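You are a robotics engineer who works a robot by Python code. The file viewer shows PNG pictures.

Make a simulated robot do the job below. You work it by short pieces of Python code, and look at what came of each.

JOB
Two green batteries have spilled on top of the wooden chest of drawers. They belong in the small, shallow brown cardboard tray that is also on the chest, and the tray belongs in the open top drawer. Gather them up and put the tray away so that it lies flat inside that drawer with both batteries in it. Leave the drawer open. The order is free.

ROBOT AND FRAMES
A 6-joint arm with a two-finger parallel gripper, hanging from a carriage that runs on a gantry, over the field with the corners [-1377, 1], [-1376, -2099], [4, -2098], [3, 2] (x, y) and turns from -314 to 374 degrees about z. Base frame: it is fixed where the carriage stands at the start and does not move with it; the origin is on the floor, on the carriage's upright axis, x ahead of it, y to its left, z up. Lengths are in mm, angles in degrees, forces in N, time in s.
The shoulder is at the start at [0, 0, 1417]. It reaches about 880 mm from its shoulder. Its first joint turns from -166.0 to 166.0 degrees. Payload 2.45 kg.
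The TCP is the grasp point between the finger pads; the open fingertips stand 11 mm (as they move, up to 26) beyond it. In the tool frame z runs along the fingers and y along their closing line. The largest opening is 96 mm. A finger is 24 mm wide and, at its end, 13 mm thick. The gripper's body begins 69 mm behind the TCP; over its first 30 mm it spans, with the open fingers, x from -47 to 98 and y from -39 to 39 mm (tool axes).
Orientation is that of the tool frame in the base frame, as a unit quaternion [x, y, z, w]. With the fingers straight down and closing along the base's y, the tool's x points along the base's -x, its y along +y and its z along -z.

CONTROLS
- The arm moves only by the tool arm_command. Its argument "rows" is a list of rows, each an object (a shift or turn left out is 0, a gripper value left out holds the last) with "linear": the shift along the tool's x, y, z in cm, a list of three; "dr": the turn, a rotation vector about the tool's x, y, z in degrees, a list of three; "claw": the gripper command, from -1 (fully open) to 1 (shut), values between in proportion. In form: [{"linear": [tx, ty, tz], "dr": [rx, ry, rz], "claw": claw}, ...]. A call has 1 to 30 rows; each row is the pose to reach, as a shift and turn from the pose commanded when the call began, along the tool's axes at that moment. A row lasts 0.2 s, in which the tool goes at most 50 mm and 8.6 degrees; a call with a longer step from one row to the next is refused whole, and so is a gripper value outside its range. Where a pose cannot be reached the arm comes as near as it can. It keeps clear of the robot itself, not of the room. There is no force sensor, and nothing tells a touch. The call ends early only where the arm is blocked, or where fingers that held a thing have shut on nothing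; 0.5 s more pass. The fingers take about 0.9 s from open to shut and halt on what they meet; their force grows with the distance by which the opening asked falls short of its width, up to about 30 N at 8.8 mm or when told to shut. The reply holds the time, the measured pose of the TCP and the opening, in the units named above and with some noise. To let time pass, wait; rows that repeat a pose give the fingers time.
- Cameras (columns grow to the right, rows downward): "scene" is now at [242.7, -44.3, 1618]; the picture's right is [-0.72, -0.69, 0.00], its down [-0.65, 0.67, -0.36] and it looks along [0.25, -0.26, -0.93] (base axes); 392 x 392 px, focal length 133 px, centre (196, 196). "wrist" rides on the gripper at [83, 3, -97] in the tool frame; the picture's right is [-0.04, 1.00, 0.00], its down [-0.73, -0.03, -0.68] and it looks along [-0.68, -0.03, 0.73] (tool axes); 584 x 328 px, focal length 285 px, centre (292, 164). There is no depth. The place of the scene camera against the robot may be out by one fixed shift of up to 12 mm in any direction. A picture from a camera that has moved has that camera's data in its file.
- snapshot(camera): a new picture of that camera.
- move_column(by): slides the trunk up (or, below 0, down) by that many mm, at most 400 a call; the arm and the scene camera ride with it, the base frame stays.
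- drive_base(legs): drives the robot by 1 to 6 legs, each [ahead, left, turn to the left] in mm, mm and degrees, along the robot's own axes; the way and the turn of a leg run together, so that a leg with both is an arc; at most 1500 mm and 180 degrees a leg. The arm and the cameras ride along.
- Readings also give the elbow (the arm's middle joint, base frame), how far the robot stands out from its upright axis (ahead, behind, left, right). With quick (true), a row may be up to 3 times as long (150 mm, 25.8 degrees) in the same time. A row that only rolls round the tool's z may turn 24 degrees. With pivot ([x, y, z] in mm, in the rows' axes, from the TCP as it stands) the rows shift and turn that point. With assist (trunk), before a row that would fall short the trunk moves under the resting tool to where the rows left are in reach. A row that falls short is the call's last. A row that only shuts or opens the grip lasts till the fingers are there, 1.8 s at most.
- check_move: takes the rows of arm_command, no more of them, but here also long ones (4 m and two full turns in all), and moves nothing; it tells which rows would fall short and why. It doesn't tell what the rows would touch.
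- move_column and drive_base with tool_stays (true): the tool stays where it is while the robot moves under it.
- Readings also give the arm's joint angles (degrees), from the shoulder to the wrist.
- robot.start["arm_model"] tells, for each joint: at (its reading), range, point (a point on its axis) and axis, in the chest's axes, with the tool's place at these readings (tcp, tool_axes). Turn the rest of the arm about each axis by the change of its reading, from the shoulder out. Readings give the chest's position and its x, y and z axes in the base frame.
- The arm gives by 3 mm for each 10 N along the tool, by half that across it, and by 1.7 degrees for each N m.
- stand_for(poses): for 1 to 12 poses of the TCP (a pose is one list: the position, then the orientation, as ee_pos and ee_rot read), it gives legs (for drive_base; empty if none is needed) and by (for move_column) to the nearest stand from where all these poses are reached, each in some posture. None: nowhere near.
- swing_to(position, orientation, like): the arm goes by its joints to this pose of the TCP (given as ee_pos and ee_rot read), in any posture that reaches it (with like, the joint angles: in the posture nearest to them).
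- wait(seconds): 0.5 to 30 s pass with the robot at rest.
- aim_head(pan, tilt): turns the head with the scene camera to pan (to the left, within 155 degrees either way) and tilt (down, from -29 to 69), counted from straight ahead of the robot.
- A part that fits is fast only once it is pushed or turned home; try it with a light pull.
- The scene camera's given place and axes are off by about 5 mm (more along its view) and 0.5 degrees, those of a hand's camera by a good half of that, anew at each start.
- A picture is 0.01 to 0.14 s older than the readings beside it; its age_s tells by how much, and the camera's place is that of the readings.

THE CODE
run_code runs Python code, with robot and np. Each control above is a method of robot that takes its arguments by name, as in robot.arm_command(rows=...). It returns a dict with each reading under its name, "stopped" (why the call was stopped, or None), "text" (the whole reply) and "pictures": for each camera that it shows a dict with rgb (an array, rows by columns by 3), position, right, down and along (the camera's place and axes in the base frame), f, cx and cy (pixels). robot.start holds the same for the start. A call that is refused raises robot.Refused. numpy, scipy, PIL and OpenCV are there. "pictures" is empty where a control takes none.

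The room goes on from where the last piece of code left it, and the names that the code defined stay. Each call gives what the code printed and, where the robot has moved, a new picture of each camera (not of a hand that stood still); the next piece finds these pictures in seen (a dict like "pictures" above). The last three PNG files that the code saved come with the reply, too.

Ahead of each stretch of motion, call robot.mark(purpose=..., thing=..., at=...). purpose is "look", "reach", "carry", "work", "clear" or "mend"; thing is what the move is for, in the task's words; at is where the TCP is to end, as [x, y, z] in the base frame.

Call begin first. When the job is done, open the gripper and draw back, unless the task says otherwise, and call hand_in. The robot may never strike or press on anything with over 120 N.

Request:
begin()

```text
The code runs in /workdir/runs/start0.
t: 0.0
ee_pos: [10.0, -458.9, 968.0]
ee_rot: [0.0, 1.0, 0.0, 0.0]
gripper_width: 95.8
joint angles: [88.7, 21.6, 0.0, 91.9, 0.0, -113.5, -88.7]
elbow: [2.7, -166.9, 1105.2]
trunk travel left (down, up): [-451.0, 151.0]
robot x, y, heading: [5.3, -4.1, 0.1]
stands out: [328.0, 98.0, 94.0, 527.0]
chest position: [0.6, 1.7, 1418.3]
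chest axes: [[1.0, 0.0, 0.0], [0.0, 1.0, 0.0], [0.0, 0.0, 1.0]]
head pan, tilt: [-46.0, 68.8]
at 0 s; pictures: scene, wrist
```

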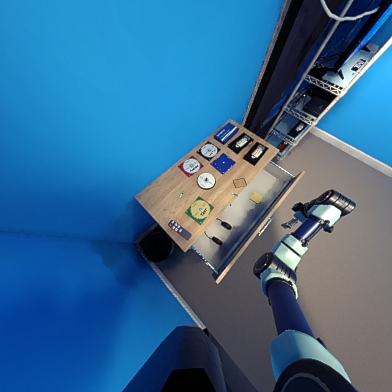

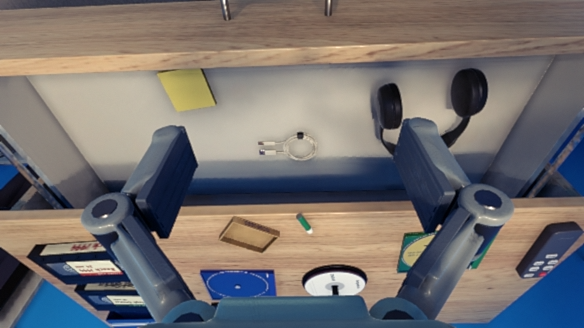

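```python
from PIL import Image
s=robot.start
for k,v in s.items():
    if k not in('pictures',): print(k, v)
for c,p in s['pictures'].items():
    print(c,{k:v for k,v in p.items() if k!='rgb'})
im=Image.fromarray(s['pictures']['scene']['rgb']).crop((120,100,330,300)).resize((1260,1200),Image.LANCZOS); im.save('a.png')
im=Image.fromarray(s['pictures']['wrist']['rgb']).resize((584*3,328*3),Image.LANCZOS); im.save('b.png')
```

```text
stopped None
text t: 0.0
ee_pos: [10.0, -458.9, 968.0]
ee_rot: [0.0, 1.0, 0.0, 0.0]
gripper_width: 95.8
joint angles: [88.7, 21.6, 0.0, 91.9, 0.0, -113.5, -88.7]
elbow: [2.7, -166.9, 1105.2]
trunk travel left (down, up): [-451.0, 151.0]
robot x, y, heading: [5.3, -4.1, 0.1]
stands out: [328.0, 98.0, 94.0, 527.0]
chest position: [0.6, 1.7, 1418.3]
chest axes: [[1.0, 0.0, 0.0], [0.0, 1.0, 0.0], [0.0, 0.0, 1.0]]
head pan, tilt: [-46.0, 68.8]
t 0.0
ee_pos [10.0, -458.9, 968.0]
ee_rot [0.0, 1.0, 0.0, 0.0]
gripper_width 95.8
joint angles [88.7, 21.6, 0.0, 91.9, 0.0, -113.5, -88.7]
elbow [2.7, -166.9, 1105.2]
trunk travel left (down, up) [-451.0, 151.0]
robot x, y, heading [5.3, -4.1, 0.1]
stands out [328.0, 98.0, 94.0, 527.0]
chest position [0.6, 1.7, 1418.3]
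chest axes [[1.0, 0.0, 0.0], [0.0, 1.0, 0.0], [0.0, 0.0, 1.0]]
head pan, tilt [-46.0, 68.8]
arm_model {'at': [88.72, 21.64, 0.0, 91.87, 0.0, -113.51, -88.72], 'range': [[-164.0, 164.0], [-66.0, 124.0], [0.0, 0.0], [2.0, 147.0], [-164.0, 164.0], [-115.0, 55.0], [-172.0, 172.0]], 'point': [[0.0, 0.0, 100.9], [0.0, 0.0, 0.0], [0.9, -39.2, -98.7], [3.7, -164.4, -315.6], [6.0, -268.1, -310.2], [10.2, -457.6, -227.7], [10.2, -457.6, -297.7]], 'axis': [[0.0, 0.0, -1.0], [-0.9998, -0.0223, 0.0], [0.0, 0.0, 0.0], [-0.9998, -0.0223, 0.0], [0.0205, -0.9168, 0.3989], [-0.9998, -0.0223, 0.0], [0.0, 0.0, -1.0]], 'slides': [False, False, False, False, False, False, False], 'tcp': [10.2, -457.6, -449.3], 'tool_axes': [[-1.0, 0.0, 0.0], [0.0, 1.0, 0.0], [0.0, 0.0, -1.0]]}
scene {'position': array([ 242.7,  -44.3, 1618. ]), 'right': array([-0.7196, -0.6944,  0.    ]), 'down': array([-0.6472,  0.6707, -0.3624]), 'along': array([ 0.2516, -0.2608, -0.932 ]), 'f': 133.3, 'cx': 196.0, 'cy': 196.0, 'age_s': 0.091}
wrist {'position': array([ -72. , -454.3, 1065.6]), 'right': array([ 0.0408,  0.9992, -0.0011]), 'down': array([ 0.7343, -0.0293,  0.6782]), 'along': array([ 0.6776, -0.0285, -0.7349]), 'f': 285.4, 'cx': 292.0, 'cy': 164.0, 'age_s': 0.065}
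at 0 s; pictures: a.png, b.png
```

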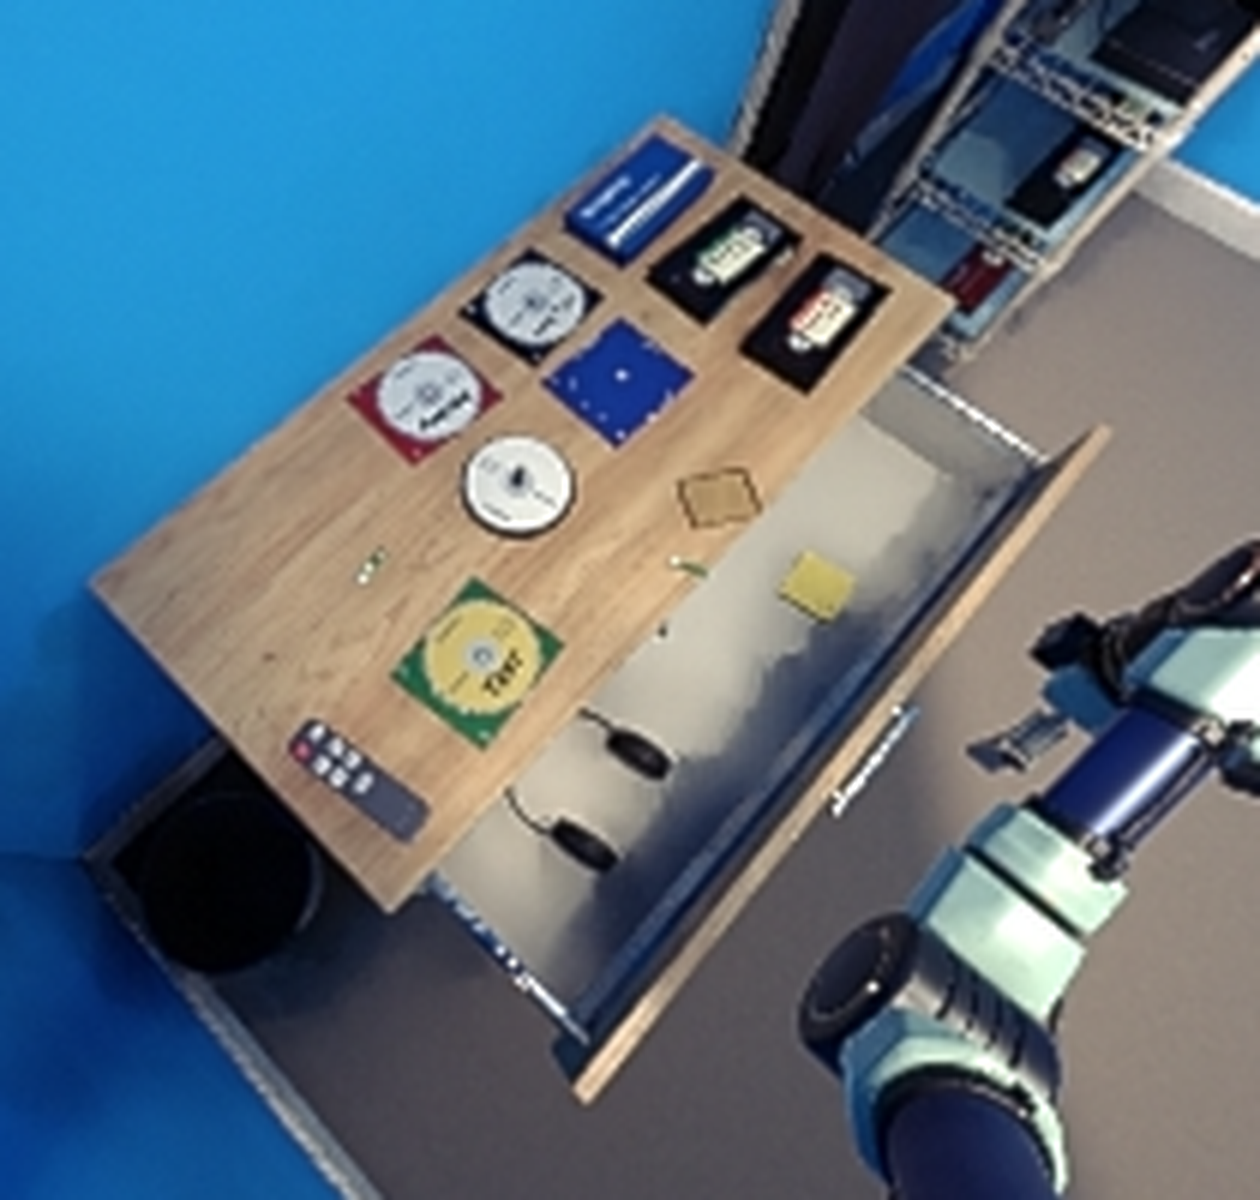

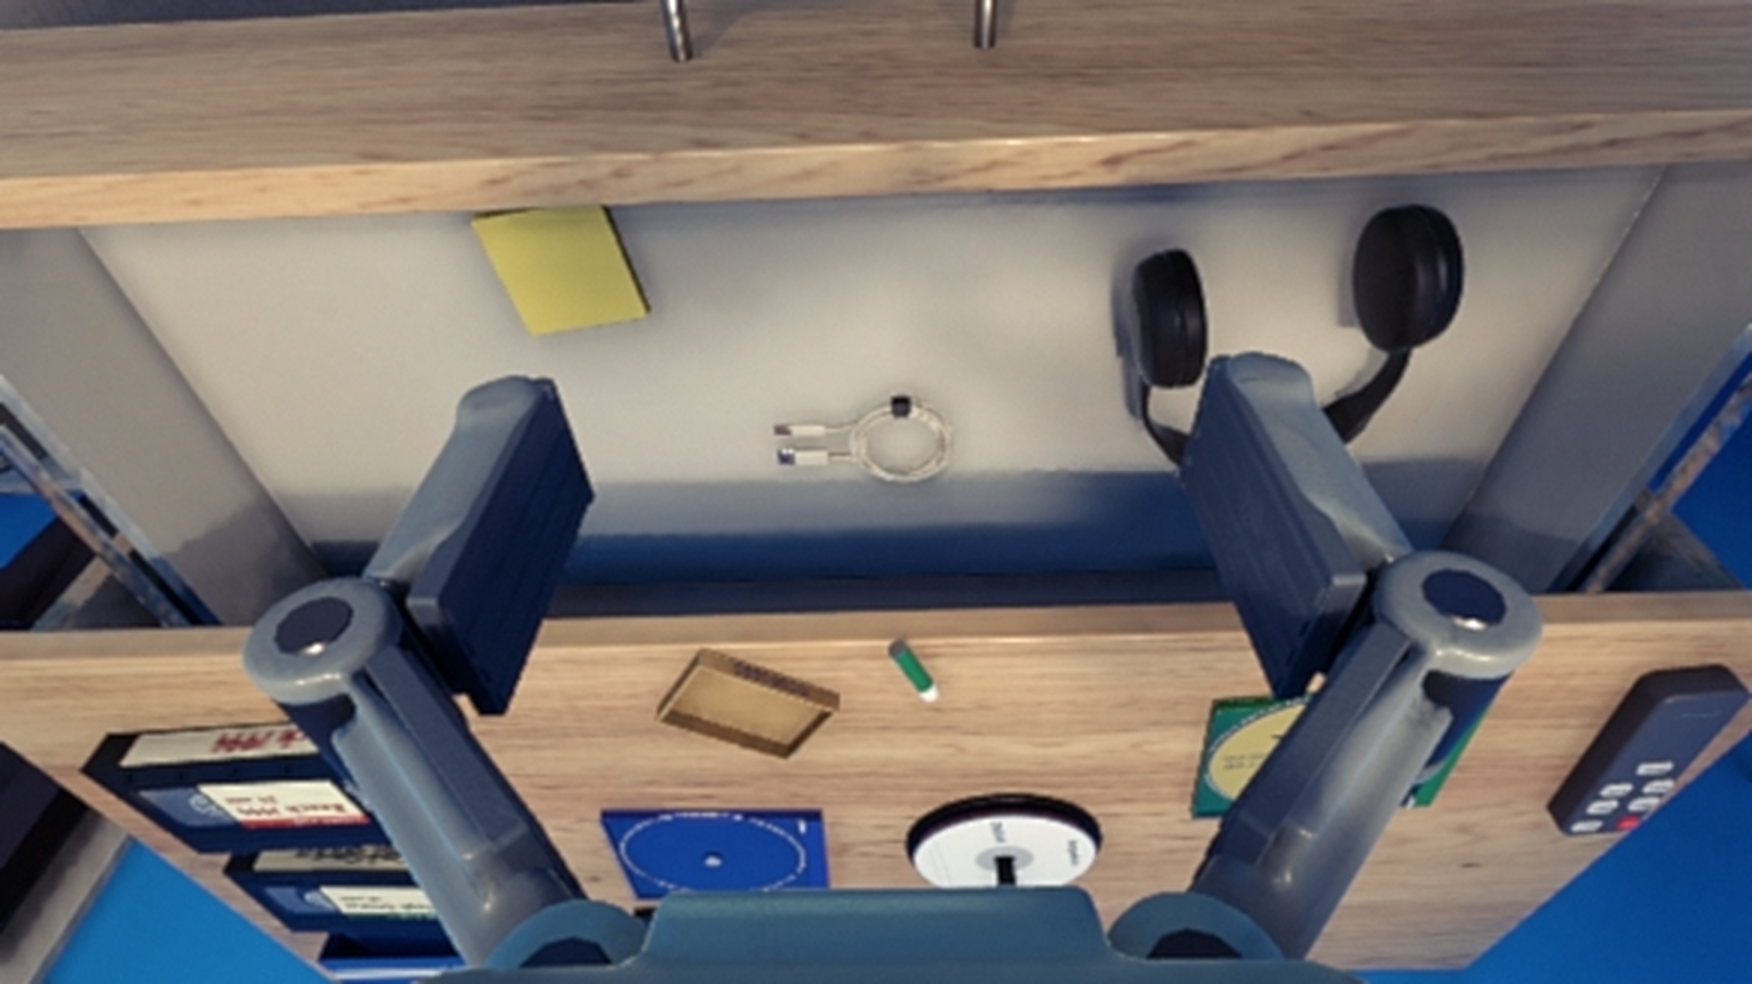

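```python
def ray(p,u,v):
    d=p['along']+p['right']*(u-p['cx'])/p['f']+p['down']*(v-p['cy'])/p['f']
    return np.array(p['position'],float), d/np.linalg.norm(d)
def tri(*rs):
    A=np.zeros((3,3));b=np.zeros(3)
    for o,d in rs:
        M=np.eye(3)-np.outer(d,d);A+=M;b+=M@o
    x=np.linalg.solve(A,b)
    return x.round(1),[round(float(np.linalg.norm(np.cross(x-o,d))),1) for o,d in rs]
def onz(p,u,v,z):
    o,d=ray(p,u,v);return (o+d*(z-o[2])/d[2]).round(1)
def proj(p,x):
    r=np.array(x,float)-p['position'];z=r@p['along']
    return np.array([p['cx']+p['f']*(r@p['right'])/z,p['cy']+p['f']*(r@p['down'])/z])
S0=s['pictures']['scene'];W0=s['pictures']['wrist']
pts={'tray':((720,498),(750,705)),'bat1':((688,567),(913,670)),'blue':((622,375),(712,860)),'pad':((818,587),(560,268)),
'remote red':((302,749),(1630,823)),'ear1':((640,755),(1168,318)),'ear2':((585,847),(1408,275)),'green corner':((565,648),(1192,817)),'green corner b':((565,648),(1213,700)),'blue c':((617,447),(822,811)),'blue c2':((694,374),(602,811)),'cable':((662,630),(900,405))}
for k,(a,b) in pts.items():
    print(k,tri(ray(S0,120+a[0]/6,100+a[1]/6),ray(W0,b[0]/3,b[1]/3)))
```

```text
tray (array([ 311.2, -538.8,  813.7]), [3.2, 3.2])
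bat1 (array([ 285.9, -451.6,  810.9]), [1.2, 1.2])
blue (array([ 495.9, -590.6,  811.9]), [2.9, 2.9])
pad (array([ 154.8, -642.5,  626.5]), [0.5, 0.5])
remote red (array([437.3, -28.4, 824.9]), [2.4, 2.4])
ear1 (array([ 186.4, -302.7,  649.6]), [0.1, 0.1])
ear2 (array([ 165.8, -178.2,  648. ]), [0.1, 0.1])
green corner (array([ 327.9, -297.2,  857.7]), [21.7, 21.7])
green corner b (array([ 322.8, -292.3,  807.3]), [0.0, 0.0])
blue c (array([ 437.3, -511.9,  808.7]), [3.2, 3.2])
blue c2 (array([ 435.7, -652.4,  807.7]), [4.7, 4.7])
cable (array([ 265.4, -454.5,  618.6]), [1.9, 1.9])
at 0 s; pictures: none, as the robot has not moved
```

```python
def sc(a,z): return onz(S0,120+a[0]/6,100+a[1]/6,z)
def wr(a,z): return onz(W0,a[0]/3,a[1]/3,z)
for k,a in {'TL':(90,583),'T':(660,115),'R':(957,303),'B':(390,910),'bat2':(372,567),'bat2a':(362,580),'bat2b':(383,552),'spindle':(518,485),'bat1a':(672,562),'bat1b':(706,573)}.items(): print(k,sc(a,806))
print('tray',[wr(a,822) for a in[(657,717),(702,668),(838,707),(787,757)]])
print('tray',[sc(a,822) for a in[(677,482),(745,467),(762,510),(694,530)]])
print('bat1',wr((897,645),811),wr((930,697),811))
print('top edge',wr((560,646),804),wr((1200,632),804))
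print('front', tri(ray(S0,120+910/6,100+712/6),ray(W0,672/3,0)))
for z in (760,780,800):
  print(z,'drawer front',sc((582,1095),z),sc((1105,430),z),wr((0,228),z),wr((1752,160),z),wr((0,180),z),wr((1752,110),z))
print(robot.stand_for(poses=[[286,-452,811,0,1,0,0],[560,-200,811,0,1,0,0],[560,-200,811,0.707,0.707,0,0],[150,-480,630,0,1,0,0],[300,-500,950,0,1,0,0]]))
```

```text
TL [742.2  10.3 806. ]
T [ 738.  -970.2  806. ]
R [ 264.5 -973.2  806. ]
B [273.2  13.1 806. ]
bat2 [ 535.4 -215.3  806. ]
bat2a [ 532.2 -197.2  806. ]
bat2b [ 539.5 -236.1  806. ]
spindle [ 488.3 -400.7  806. ]
bat1a [ 302.9 -447.9  806. ]
bat1b [ 268.1 -463.4  806. ]
tray [array([ 304.6, -582. ,  822. ]), array([ 263.7, -551.5,  822. ]), array([ 299.2, -488.9,  822. ]), array([ 346. , -519.9,  822. ])]
tray [array([ 358., -520.,  822.]), array([ 314.7, -588.2,  822. ]), array([ 268.9, -557.7,  822. ]), array([ 307.9, -486.4,  822. ])]
bat1 [ 263.9 -458.1  811. ] [ 308.6 -442.1  811. ]
top edge [ 267.4 -626.2  804. ] [ 268.6 -309.8  804. ]
front (array([   2.7, -530.2,  725. ]), [0.3, 0.3])
760 drawer front [ 35.6   3.5 760. ] [  30.5 -982.4  760. ] [  60.7 -791.9  760. ] [  60.9 -146.8  760. ] [  42.7 -778.3  760. ] [  43.3 -158.   760. ]
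780 drawer front [ 40.4   2.4 780. ] [  35.4 -960.6  780. ] [  52.  -769.9  780. ] [  52.2 -166.9  780. ] [  35.2 -757.1  780. ] [  35.7 -177.4  780. ]
800 drawer front [ 45.2   1.3 800. ] [  40.4 -938.7  800. ] [  43.3 -747.8  800. ] [  43.5 -187.1  800. ] [  27.7 -735.9  800. ] [  28.2 -196.8  800. ]
{'stopped': None, 'text': 'legs: None\nby: None', 'legs': None, 'by': None, 'pictures': {}}
at 0 s; pictures: scene, wrist
```

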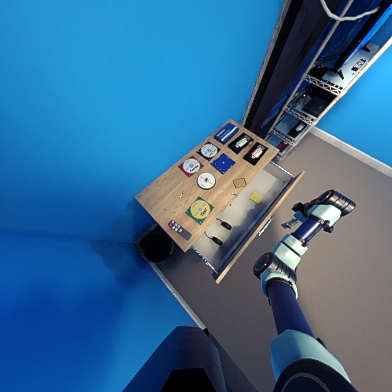

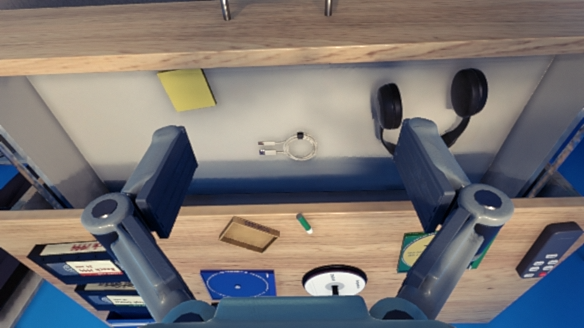

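```python
from scipy.spatial.transform import Rotation as R, Slerp
from scipy.optimize import least_squares
AM=s['arm_model']
def fk(q,chest=(0.6,1.7,1418.3),full=False):
    Rt=np.eye(3);t=np.zeros(3);P=[]
    for i in range(7):
        a=np.array(AM['axis'][i]);p=np.array(AM['point'][i])
        P.append(Rt@p+t+chest)
        if np.linalg.norm(a)<.5: continue
        r=R.from_rotvec(a/np.linalg.norm(a)*np.radians(q[i]-AM['at'][i])).as_matrix()
        t=t+Rt@(p-r@p);Rt=Rt@r
    o=(Rt@np.array(AM['tcp'])+t+chest, Rt@np.array(AM['tool_axes']).T)
    return o+(np.array(P),) if full else o
def down(yaw): return R.from_euler('z',yaw,degrees=True)*R.from_quat([0,1,0,0])
idx=[0,1,3,4,5,6]
def ik(p,rot,q0=None,chest=(0.6,1.7,1418.3)):
    q0=np.array(AM['at'] if q0 is None else q0,float)
    lo=np.array(AM['range'])[idx,0];hi=np.array(AM['range'])[idx,1]
    def f(x):
        q=np.zeros(7);q[idx]=x;a,b=fk(q,np.array(chest))
        return np.r_[a-p,200*(R.from_matrix(b)*rot.inv()).as_rotvec()]
    r=least_squares(f,np.clip(q0[idx],lo+.01,hi-.01),bounds=(lo,hi))
    q=np.zeros(7);q[idx]=r.x
    return q.round(1),round(float(np.linalg.norm(r.fun)),1)
for dz in (0,-50,-100,60):
  print(dz)
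  for p,y in [((286,-452,811),20),((535,-215,811),-80),((535,-215,900),-80),((150,-480,630),0),((150,-480,630),90),((300,-500,950),0),((300,-500,900),0),((150,-480,880),0)]:
    print(p,y,ik(np.array(p),down(y),chest=(0.6,1.7,1418.3+dz)))
for P in [[286,-452,811,0,1,0,0],[540,-215,811,*down(-80).as_quat()],[150,-480,630,0,1,0,0],[300,-500,950,0,1,0,0]]:
    print(P,robot.stand_for(poses=[P])['text'])
```

```text
0
(286, -452, 811) 20 (array([ 57.8,  44.6,   0. ,  20.9,  -0. , -65.5, -77.8]), 0.0)
(535, -215, 811) -80 (array([ 22.1,  49.5,   0. ,  12.7,   0. , -57.8,  57.9]), 23.7)
(535, -215, 900) -80 (array([ 22.1,  46.1,   0. ,  36. ,   0. , -82.1,  57.9]), 0.0)
(150, -480, 630) 0 (array([ 72.8,  33.1,   0. ,  12.7,   0. , -35. , -72.8]), 81.9)
(150, -480, 630) 90 (array([  72.8,   33.1,    0. ,   12.7,   -0. ,  -35. , -162.8]), 81.9)
(300, -500, 950) 0 (array([ 59.2,  45.8,   0. ,  46.2,  -0. , -91.9, -59.2]), 0.0)
(300, -500, 900) 0 (array([ 59.2,  49.6,   0. ,  29.2,   0. , -78.7, -59.2]), 0.0)
(150, -480, 880) 0 (array([ 72.8,  28.1,   0. ,  64.7,  -0. , -92.8, -72.8]), 0.0)
-50
(286, -452, 811) 20 (array([ 57.8,  36.2,   0. ,  47.2,   0. , -83.3, -77.8]), 0.0)
(535, -215, 811) -80 (array([ 22.1,  53.8,   0. ,  12.7,   0. , -65.7,  57.9]), 3.8)
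(535, -215, 900) -80 (array([ 22.1,  43.7,   0. ,  50.1,  -0. , -93.8,  57.9]), 0.0)
(150, -480, 630) 0 (array([ 72.8,  36.6,   0. ,  12.7,   0. , -41.8, -72.8]), 49.1)
(150, -480, 630) 90 (array([  72.8,   36.6,    0. ,   12.7,    0. ,  -41.8, -162.8]), 49.1)
(300, -500, 950) 0 (array([  59.2,   45.8,    0. ,   55.6,    0. , -101.4,  -59.2]), 0.0)
(300, -500, 900) 0 (array([ 59.2,  45.8,   0. ,  46.2,  -0. , -91.9, -59.2]), 0.0)
(150, -480, 880) 0 (array([  72.8,   28.2,    0. ,   73.9,    0. , -102.1,  -72.8]), 0.0)
-100
(286, -452, 811) 20 (array([ 57.8,  34.4,   0. ,  59.7,   0. , -94.2, -77.8]), 0.0)
(535, -215, 811) -80 (array([ 22.1,  45.2,   0. ,  39.9,   0. , -85.1,  57.9]), 0.0)
(535, -215, 900) -80 (array([  22.1,   44. ,    0. ,   58.9,   -0. , -102.9,   57.9]), 0.0)
(150, -480, 630) 0 (array([ 72.8,  40.6,   0. ,  12.7,   0. , -49.9, -72.8]), 19.8)
(150, -480, 630) 90 (array([  72.8,   40.6,    0. ,   12.7,    0. ,  -49.9, -162.8]), 19.8)
(300, -500, 950) 0 (array([  59.2,   47.4,    0. ,   61.9,   -0. , -109.3,  -59.2]), 0.0)
(300, -500, 900) 0 (array([  59.2,   45.8,    0. ,   55.6,    0. , -101.4,  -59.2]), 0.0)
(150, -480, 880) 0 (array([  72.8,   29.7,    0. ,   80.9,    0. , -110.6,  -72.8]), 0.0)
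60
(286, -452, 811) 20 (array([ 57.8,  43.3,   0. ,  12.7,   0. , -51.3, -77.8]), 27.2)
(535, -215, 811) -80 (array([ 22.1,  44.6,   0. ,  12.7,   0. , -48.4,  57.9]), 52.0)
(535, -215, 900) -80 (array([ 22.1,  52. ,   0. ,  12.7,   0. , -62.4,  57.9]), 11.8)
(150, -480, 630) 0 (array([ 72.8,  29.6,   0. ,  12.7,   0. , -28.7, -72.8]), 125.2)
(150, -480, 630) 90 (array([  72.8,   29.6,    0. ,   12.7,    0. ,  -28.7, -162.8]), 125.2)
(300, -500, 950) 0 (array([ 59.2,  52.1,   0. ,  22. ,   0. , -74.1, -59.2]), 0.0)
(300, -500, 900) 0 (array([ 59.2,  52.1,   0. ,  12.7,   0. , -61.7, -59.2]), 16.5)
(150, -480, 880) 0 (array([ 72.8,  30.7,   0. ,  48.9,   0. , -79.6, -72.8]), 0.0)
[286, -452, 811, 0, 1, 0, 0] legs: [[0.0, -150.0, 0.0]]
by: -100.0
[540, -215, 811, np.float64(0.6427876096865394), np.float64(0.7660444431189781), np.float64(0.0), np.float64(0.0)] legs: [[0.0, -150.0, 0.0]]
by: -200.0
[150, -480, 630, 0, 1, 0, 0] legs: [[0.0, -75.0, 0.0]]
by: -300.0
[300, -500, 950, 0, 1, 0, 0] legs: [[0.0, -150.0, 0.0]]
by: 0.0
at 0 s; pictures: scene, wrist
```

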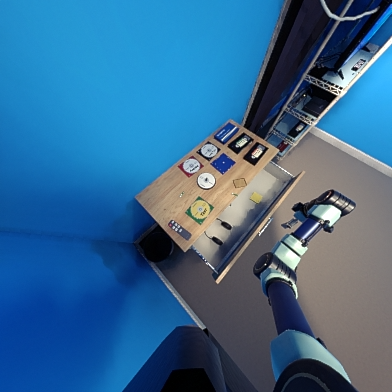

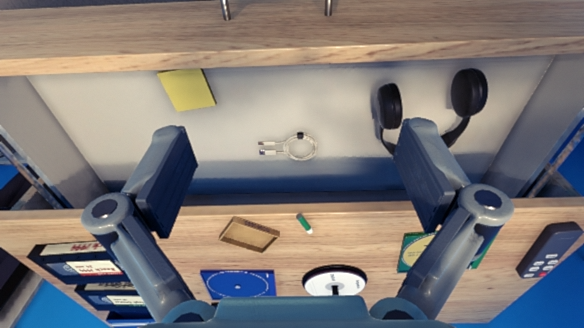

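```python
from scipy.interpolate import PchipInterpolator, CubicSpline
ST={'p':np.array(s['ee_pos']),'r':R.from_quat(s['ee_rot']),'w':96.0}
def claw(w): return float(np.clip(1-2*w/96,-1,1))
def upd(o):
    print(o['stopped'],'pos',o['ee_pos'],'rpy',(R.from_quat(o['ee_rot'])*down(0).inv()).as_euler('xyz',degrees=True).round(1),'w',o['gripper_width'],'q',o['joint angles'],'chest',o['chest position'],'t',o['t'])
def plan(pts,rot=None,w=None,v=170,wv=30,rspan=(0,1),wspan=(0,1),blend=25,nmin=2):
    p0,r0=ST['p'],ST['r'];rot=r0 if rot is None else rot
    P=np.array([p0]+[np.array(x,float) for x in pts])
    Q=[P[0]]
    for i in range(1,len(P)-1):
        a,b,c=P[i-1],P[i],P[i+1]
        la,lc=np.linalg.norm(a-b),np.linalg.norm(c-b)
        A=b+(a-b)/la*min(blend,la*.5);C=b+(c-b)/lc*min(blend,lc*.5)
        for t in np.linspace(0,1,12):Q.append((1-t)**2*A+2*t*(1-t)*b+t*t*C)
    Q.append(P[-1]);Q=np.array(Q)
    d=np.r_[0,np.cumsum(np.linalg.norm(np.diff(Q,axis=0),axis=1)+1e-9)];L=d[-1]
    rv=(r0.inv()*rot).as_rotvec(degrees=True)
    def ease(t,a=.25):
        vm=1/(1-a)
        return np.where(t<a,vm*t*t/(2*a),np.where(t>1-a,1-vm*(1-t)**2/(2*a),vm*(t-a/2)))
    for n in range(nmin,31):
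        t=np.arange(n+1)/n;u=ease(t)
        X=np.array([np.interp(u*L,d,Q[:,k]) for k in range(3)]).T
        ur=ease(np.clip((t-rspan[0])/(rspan[1]-rspan[0]),0,1),.15)
        if np.linalg.norm(np.diff(X,axis=0),axis=1).max()<=v*.2 and np.diff(ur).max()*np.linalg.norm(rv)<=min(8.4,wv*.28):break
    rows=[]
    for i in range(1,n+1):
        row={'linear':[float(x) for x in r0.inv().apply(X[i]-p0)/10],'dr':[float(x) for x in rv*ur[i]]}
        if w is not None:
            k=np.clip((t[i]-wspan[0])/(wspan[1]-wspan[0]),0,1)
            if k>0: row['claw']=claw(ST['w']+(w-ST['w'])*k)
        rows.append(row)
    return rows,P[-1],rot
def go(pts,rot=None,w=None,**kw):
    rows,pe,re=plan(pts,rot,w,**kw)
    o=robot.arm_command(rows=rows)
    if o['stopped'] is None: ST['p']=pe;ST['r']=re
    else: ST['p']=np.array(o['ee_pos']);ST['r']=R.from_quat(o['ee_rot']);print(o['text'])
    if w is not None: ST['w']=w
    print(len(rows),'rows',end=' ');upd(o);return o
def grip(w):
    o=robot.arm_command(rows=[{'claw':claw(w)}]);ST['w']=w;upd(o);return o
def show(p,name,box=None,k=3):
    im=Image.fromarray(p['rgb'])
    if box: im=im.crop(box)
    im.resize((im.width*k,im.height*k),Image.BICUBIC).save(name)
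robot.mark(purpose='reach',thing='near green battery',at=[286,-451,833])
o=robot.move_column(by=-90);upd(o)
ST['p']=ST['p']+[0,0,-90]
print(robot.check_move(rows=plan([(284,-451,878)],down(20),36)[0])['text'])
```

```text
None pos [9.6, -457.7, 878.0] rpy [0. 0. 0.] w 95.8 q [88.7, 21.7, 0.0, 92.0, 0.0, -113.7, -88.7] chest [-0.3, -0.3, 1327.7] t 1.7
every row is in reach
at 2 s; pictures: scene, wrist
```

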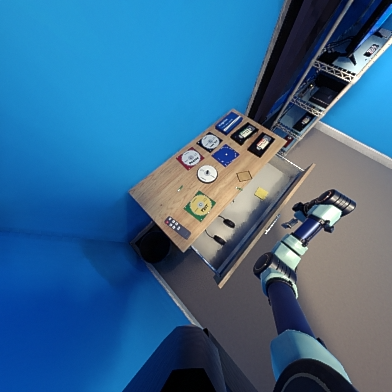

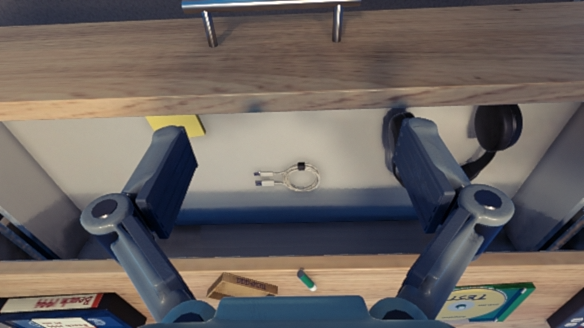

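```python
S1,W1=seen['scene'],seen['wrist']
o=go([(284,-451,878)],down(20),36,v=220)
W2=robot.snapshot(camera='wrist')['pictures']['wrist'];show(W2,'a.png')
print({k:v for k,v in W2.items() if k!='rgb'})
```

```text
9 rows None pos [285.0, -447.7, 877.5] rpy [ 0.2  0.2 20. ] w 36.4 q [57.5, 34.2, 0.0, 70.9, -0.2, -105.3, -77.6] chest [-0.4, -0.3, 1327.7] t 4.0
{'position': array([ 206.7, -474.1,  974.2]), 'right': array([-0.3054,  0.9522,  0.0038]), 'down': array([0.7033, 0.2228, 0.6751]), 'along': array([ 0.642 ,  0.2089, -0.7377]), 'f': 285.4, 'cx': 292.0, 'cy': 164.0, 'age_s': 0.079}
at 4 s; pictures: scene, wrist, a.png
```

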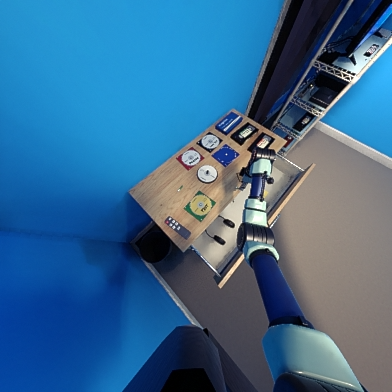

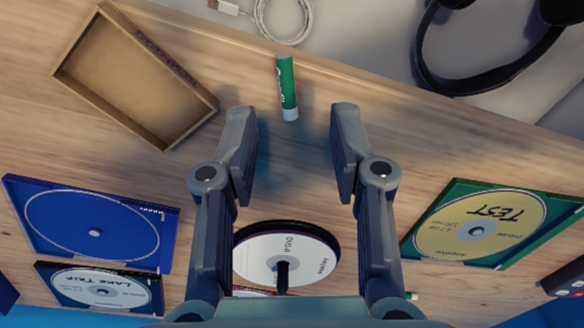

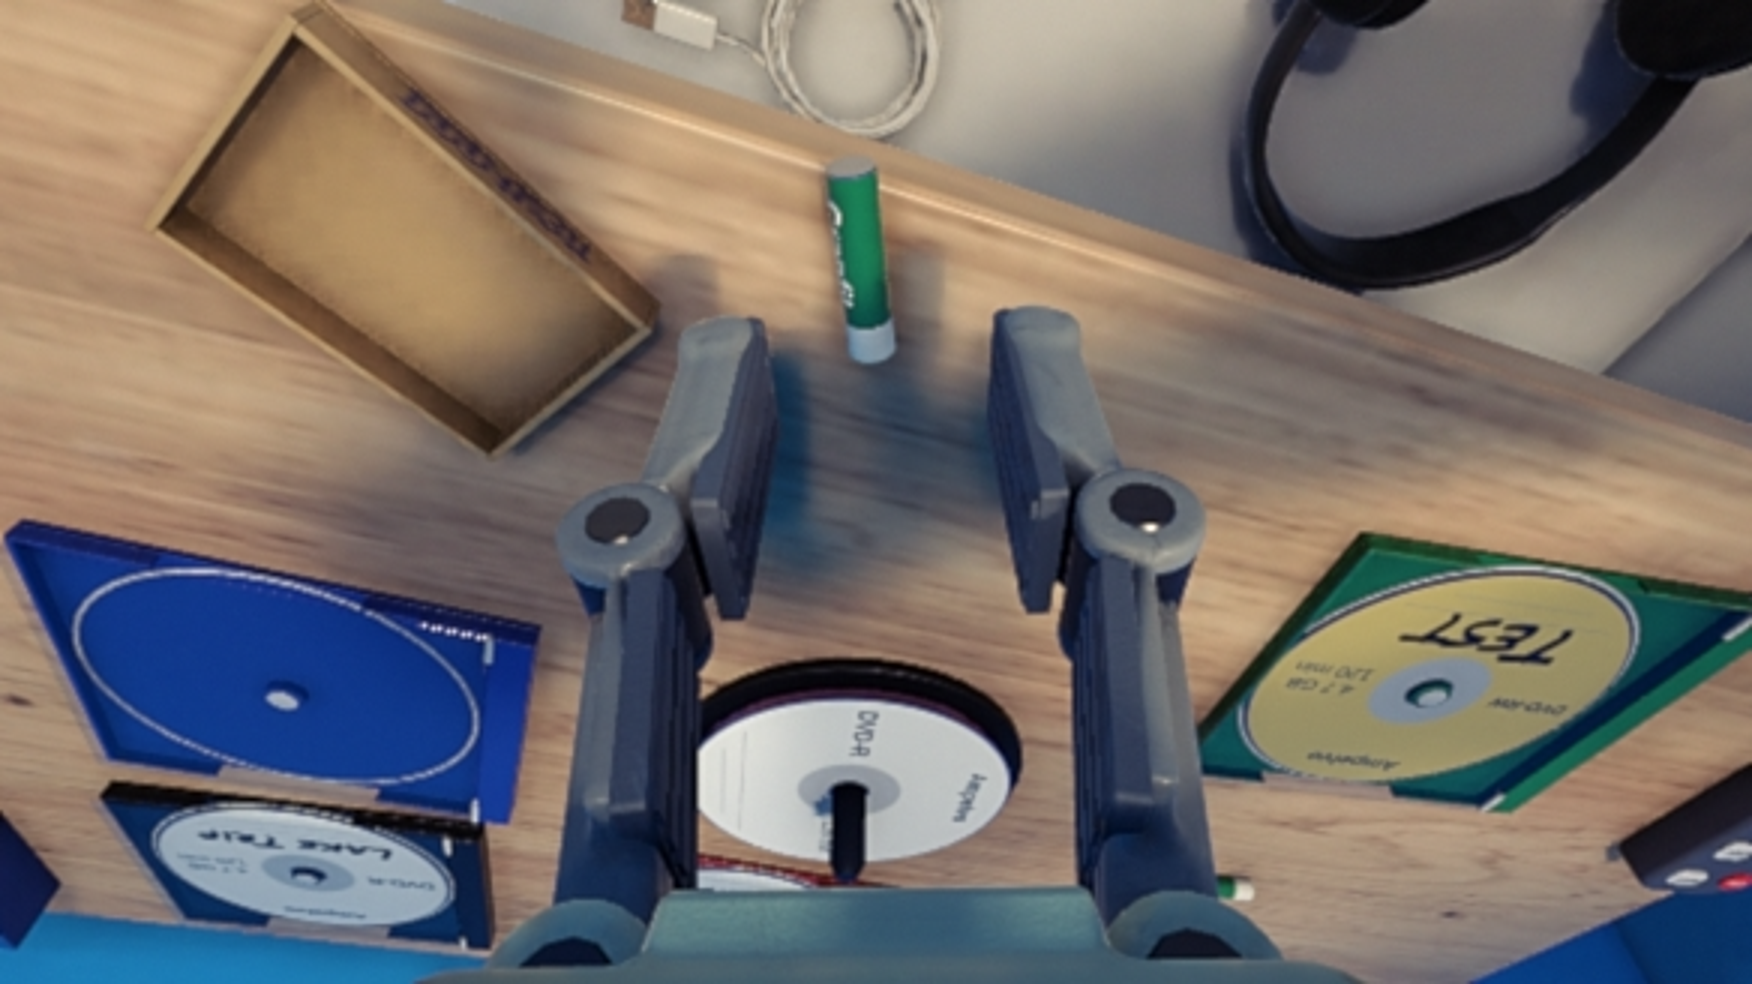

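```python
for i in range(4):
    o=robot.snapshot(camera='wrist');print(o['text'][:200].replace('\n',' '),o['pictures']['wrist']['position'])
show(W0,'a.png',(200,195,380,310),9)
show(W2,'b.png',(40,0,320,170),6)
show(W1,'c.png',(200,215,380,328),9)
```

```text
taken [ 206.7 -474.1  974.2]
taken [ 206.7 -474.1  974.2]
taken [ 206.7 -474.1  974.2]
taken [ 206.7 -474.1  974.2]
at 4 s; pictures: a.png, b.png, c.png
```

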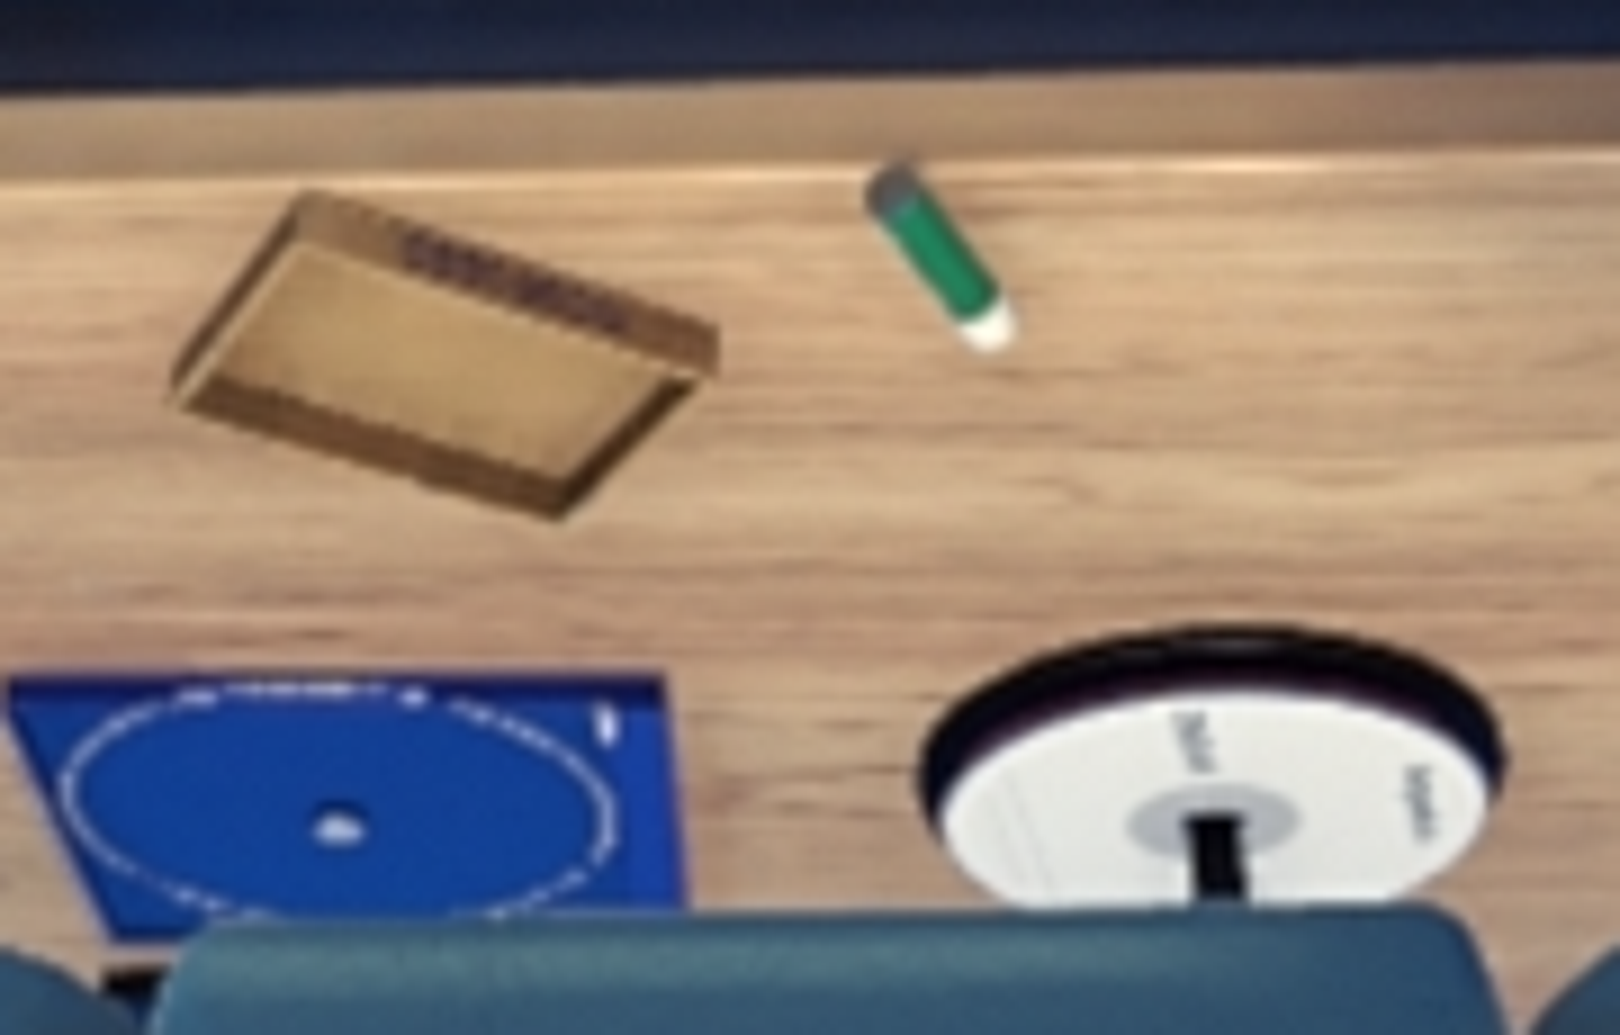

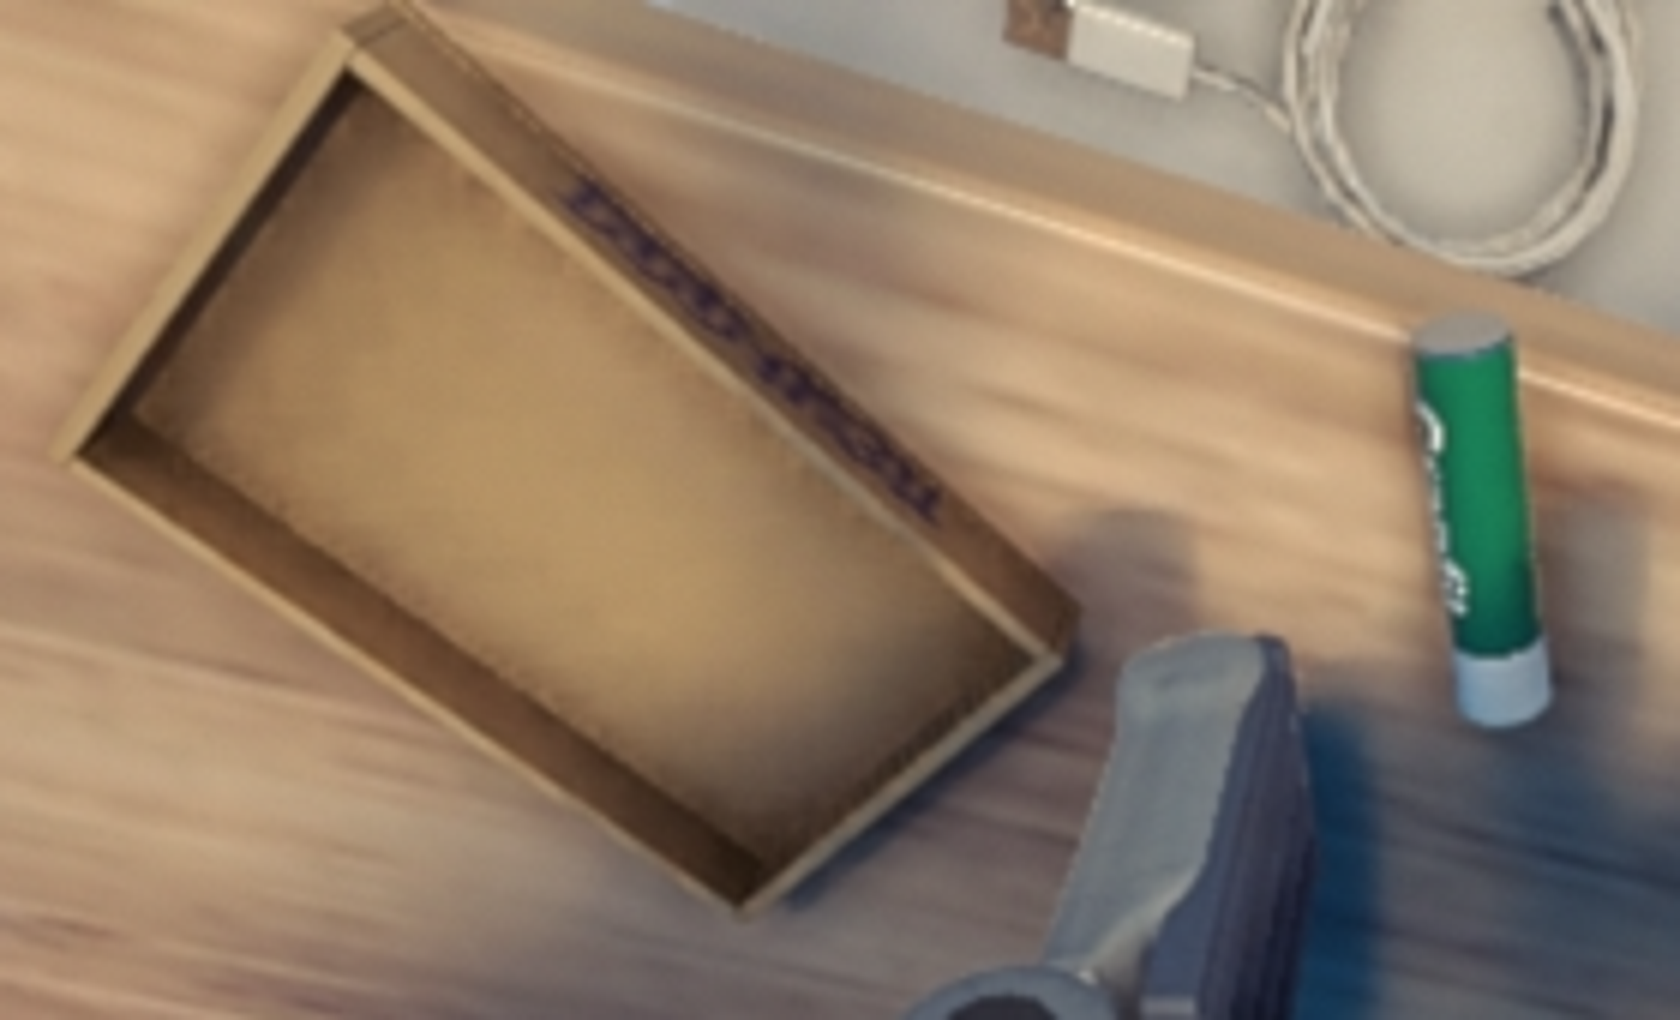

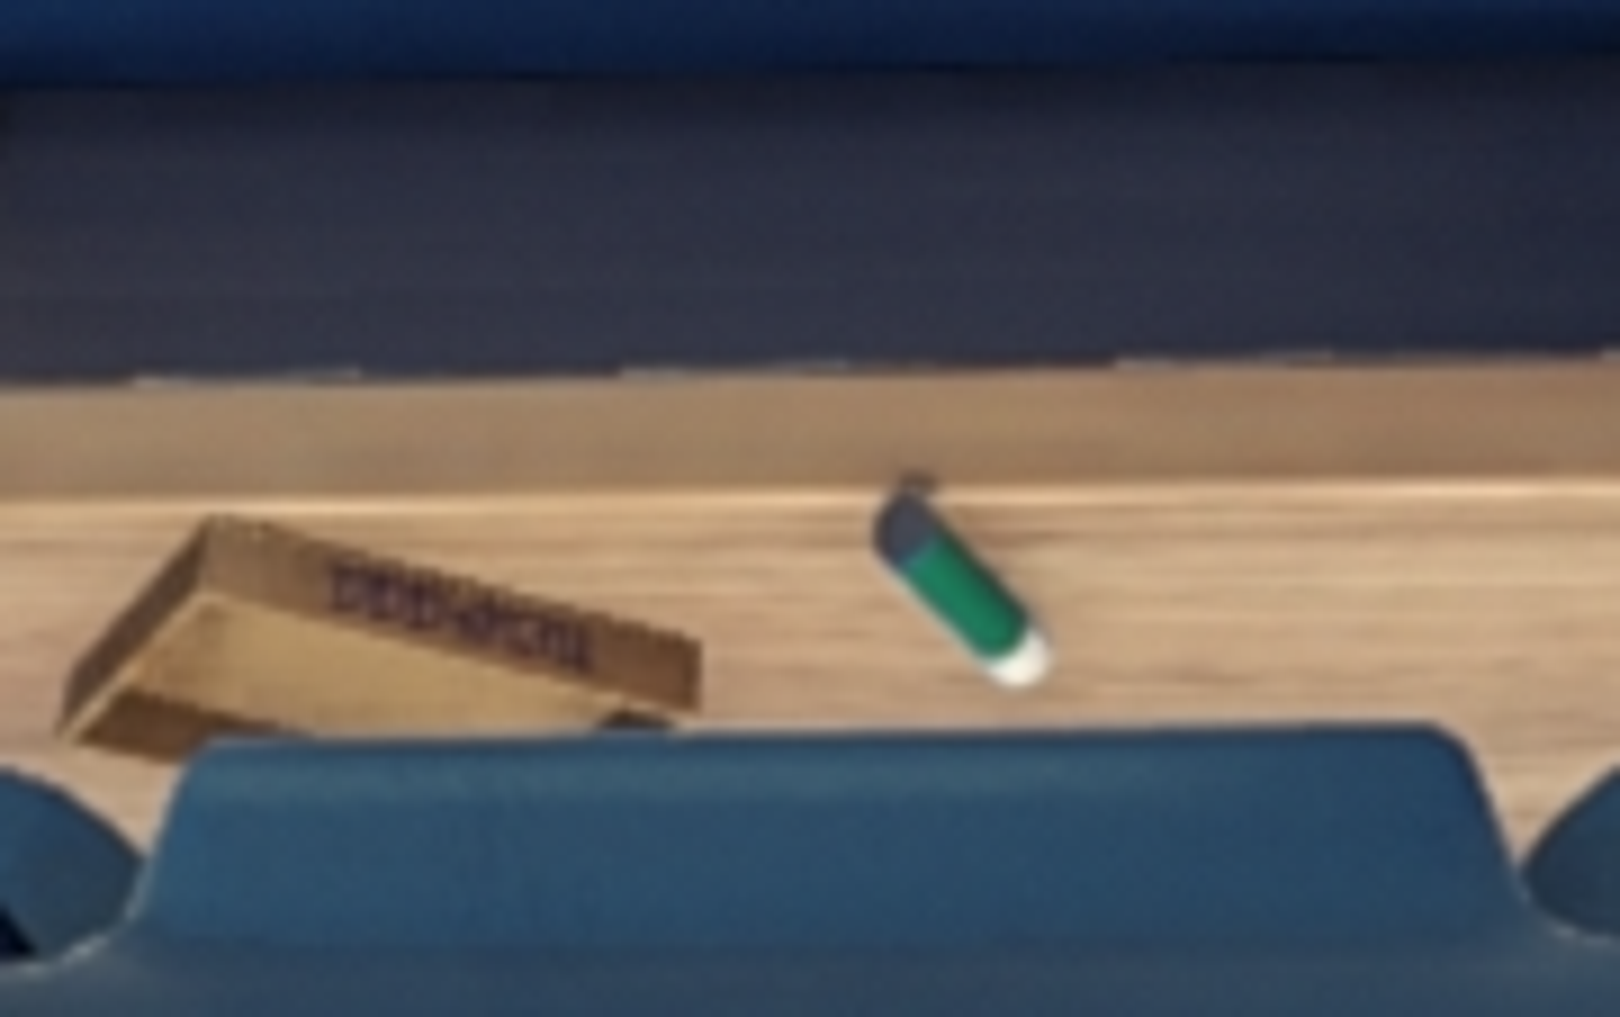

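```python
r0=lambda a:ray(W0,200+a[0]/9,195+a[1]/9)
r1=lambda a:ray(W1,200+a[0]/9,215+a[1]/9)
r2=lambda a:ray(W2,40+a[0]/6,a[1]/6)
T={}
T['A top']=tri(r0((299,235)),r1((203,590)),r2((343,30)))
T['B top']=tri(r0((718,374)),r1((699,712)),r2((1063,660)))
T['B bot']=tri(r0((718,327)),r1((700,643)),r2((1080,608)))
T['C top']=tri(r0((562,523)),r2((745,922)))
T['D top']=tri(r0((168,402)),r1((58,736)),r2((48,457)))
T['bat neg']=tri(r0((893,190)),r1((904,526)),r2((1463,334)))
T['bat pos']=tri(r0((990,326)),r1((1020,655)),r2((1505,703)))
T['bat band top']=tri(r0((980,318)),r1((1005,657)),r2((1500,657)))
T['blue']=tri(r0((338,830)),ray(W2,283/3,698/3))
T['floor D']=tri(r0((215,370)),r2((132,410)))
T['knot']=tri(ray(W0,1470/3,865/3),ray(W2,1452/3,913/3))
T['usb']=tri(ray(W0,785/3,457/3),r2((1035,25)))
for k,v in T.items():print(k,v)
for a,b in ['AB','BC','CD','DA']:
    d=T[b+' top'][0]-T[a+' top'][0];print(a,b,np.linalg.norm(d),np.degrees(np.arctan2(d[1],d[0])))
d=T['bat pos'][0]-T['bat neg'][0];print(np.linalg.norm(d),np.degrees(np.arctan2(d[1],d[0])))
# fingertips in tool frame
Rm=R.from_euler('xyz',[.2,.2,20],degrees=True)*down(0);pm=np.array([285.0,-447.7,877.5])
for (u,v),y in [((762,320),-18.2),((995,312),18.2),((778,412),-18.2),((988,405),18.2)]:
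    o_,d_=ray(W2,u/3,v/3);o_=Rm.inv().apply(o_-pm);d_=Rm.inv().apply(d_)
    print(o_.round(1),(o_+d_*(y-o_[1])/d_[1]).round(1),(o_+d_*(12-o_[0])/d_[0]).round(1),(o_+d_*(-12-o_[0])/d_[0]).round(1))
print('bat2 end',onz(W2,1252/3,888/3,812),'spindle tip',tri(ray(W2,848/3,878/3),ray(S0,120+517/6,100+478/6)))
```

```text
A top (array([ 273.4, -556. ,  812. ]), [0.2, 0.2, 0.2])
B top (array([ 317.6, -489.8,  811.3]), [0.3, 0.2, 0.1])
B bot (array([ 316.9, -490. ,  801.4]), [0.7, 0.5, 0.3])
C top (array([ 368.5, -522.9,  810.2]), [0.3, 0.3])
D top (array([ 325. , -589.6,  810.2]), [0.4, 0.4, 0.8])
bat neg (array([ 271.9, -457.8,  805.9]), [0.9, 0.7, 0.3])
bat pos (array([ 310.9, -441.4,  806.8]), [0.7, 0.5, 0.5])
bat band top (array([ 303.3, -443.8,  810.2]), [0.5, 0.4, 0.2])
blue (array([ 500.4, -588.4,  808.8]), [0.6, 0.6])
floor D (array([ 316.9, -580.2,  809.8]), [1.3, 1.3])
knot (array([540.5, -65. , 802.5]), [0.3, 0.3])
usb (array([ 317.1, -534.6,  604.4]), [0.5, 0.5])
A B 79.60257533522393 56.27000510800037
B C 60.72585940108213 -33.03573576929389
C D 79.63127526292672 -123.111341960372
D A 61.60162335523313 146.92932217723833
42.317490473798195 22.80737773879986
[ 82.9   2.3 -96.4] [ 12.7 -18.2  20.3] [ 12.  -18.4  21.5] [-12.  -25.4  61.3]
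[ 82.9   2.3 -96.4] [12.5 18.2 20.7] [12.  18.3 21.5] [-12.   23.7  61.4]
[ 82.9   2.3 -96.4] [ -7.2 -18.2  22.7] [ 12.  -13.8  -2.6] [-12.  -19.3  29.1]
[ 82.9   2.3 -96.4] [-6.6 18.2 22.1] [12.  14.9 -2.5] [-12.   19.2  29.2]
bat2 end [ 525.6 -194.7  812. ] spindle tip (array([ 484.3, -391.3,  847.7]), [3.5, 3.5])
at 4 s; pictures: none, as the robot has not moved
```

```python
for (u,v),y in [((553,380),-47.9),((1212,358),47.9),((594,495),-47.9),((1180,475),47.9)]:
    o_,d_=ray(W2,u/3,v/3);o_=Rm.inv().apply(o_-pm);d_=Rm.inv().apply(d_)
    print((o_+d_*(y-o_[1])/d_[1]).round(1))
a=onz(W2,40+1463/6,334/6,806.2);b=onz(W2,40+1505/6,703/6,806.2);print(a,b,(a+b)/2,np.degrees(np.arctan2(*(b-a)[[1,0]])))
print(np.linalg.norm(onz(W2,40+1432/6,500/6,806.2)-onz(W2,40+1530/6,490/6,806.2)))
show(W0,'a.png',(120,100,460,240),5);show(W2,'b.png',(180,80,410,220),7)
```

```text
[ 11.7 -47.9   7.3]
[11.9 47.9  7. ]
[-11.4 -47.9   7.3]
[-10.6  47.9   7.2]
[ 271.6 -457.7  806.2] [ 311.2 -440.7  806.2] [ 291.4 -449.2  806.2] 23.23350567051648
10.427847332982973
at 4 s; pictures: a.png, b.png
```

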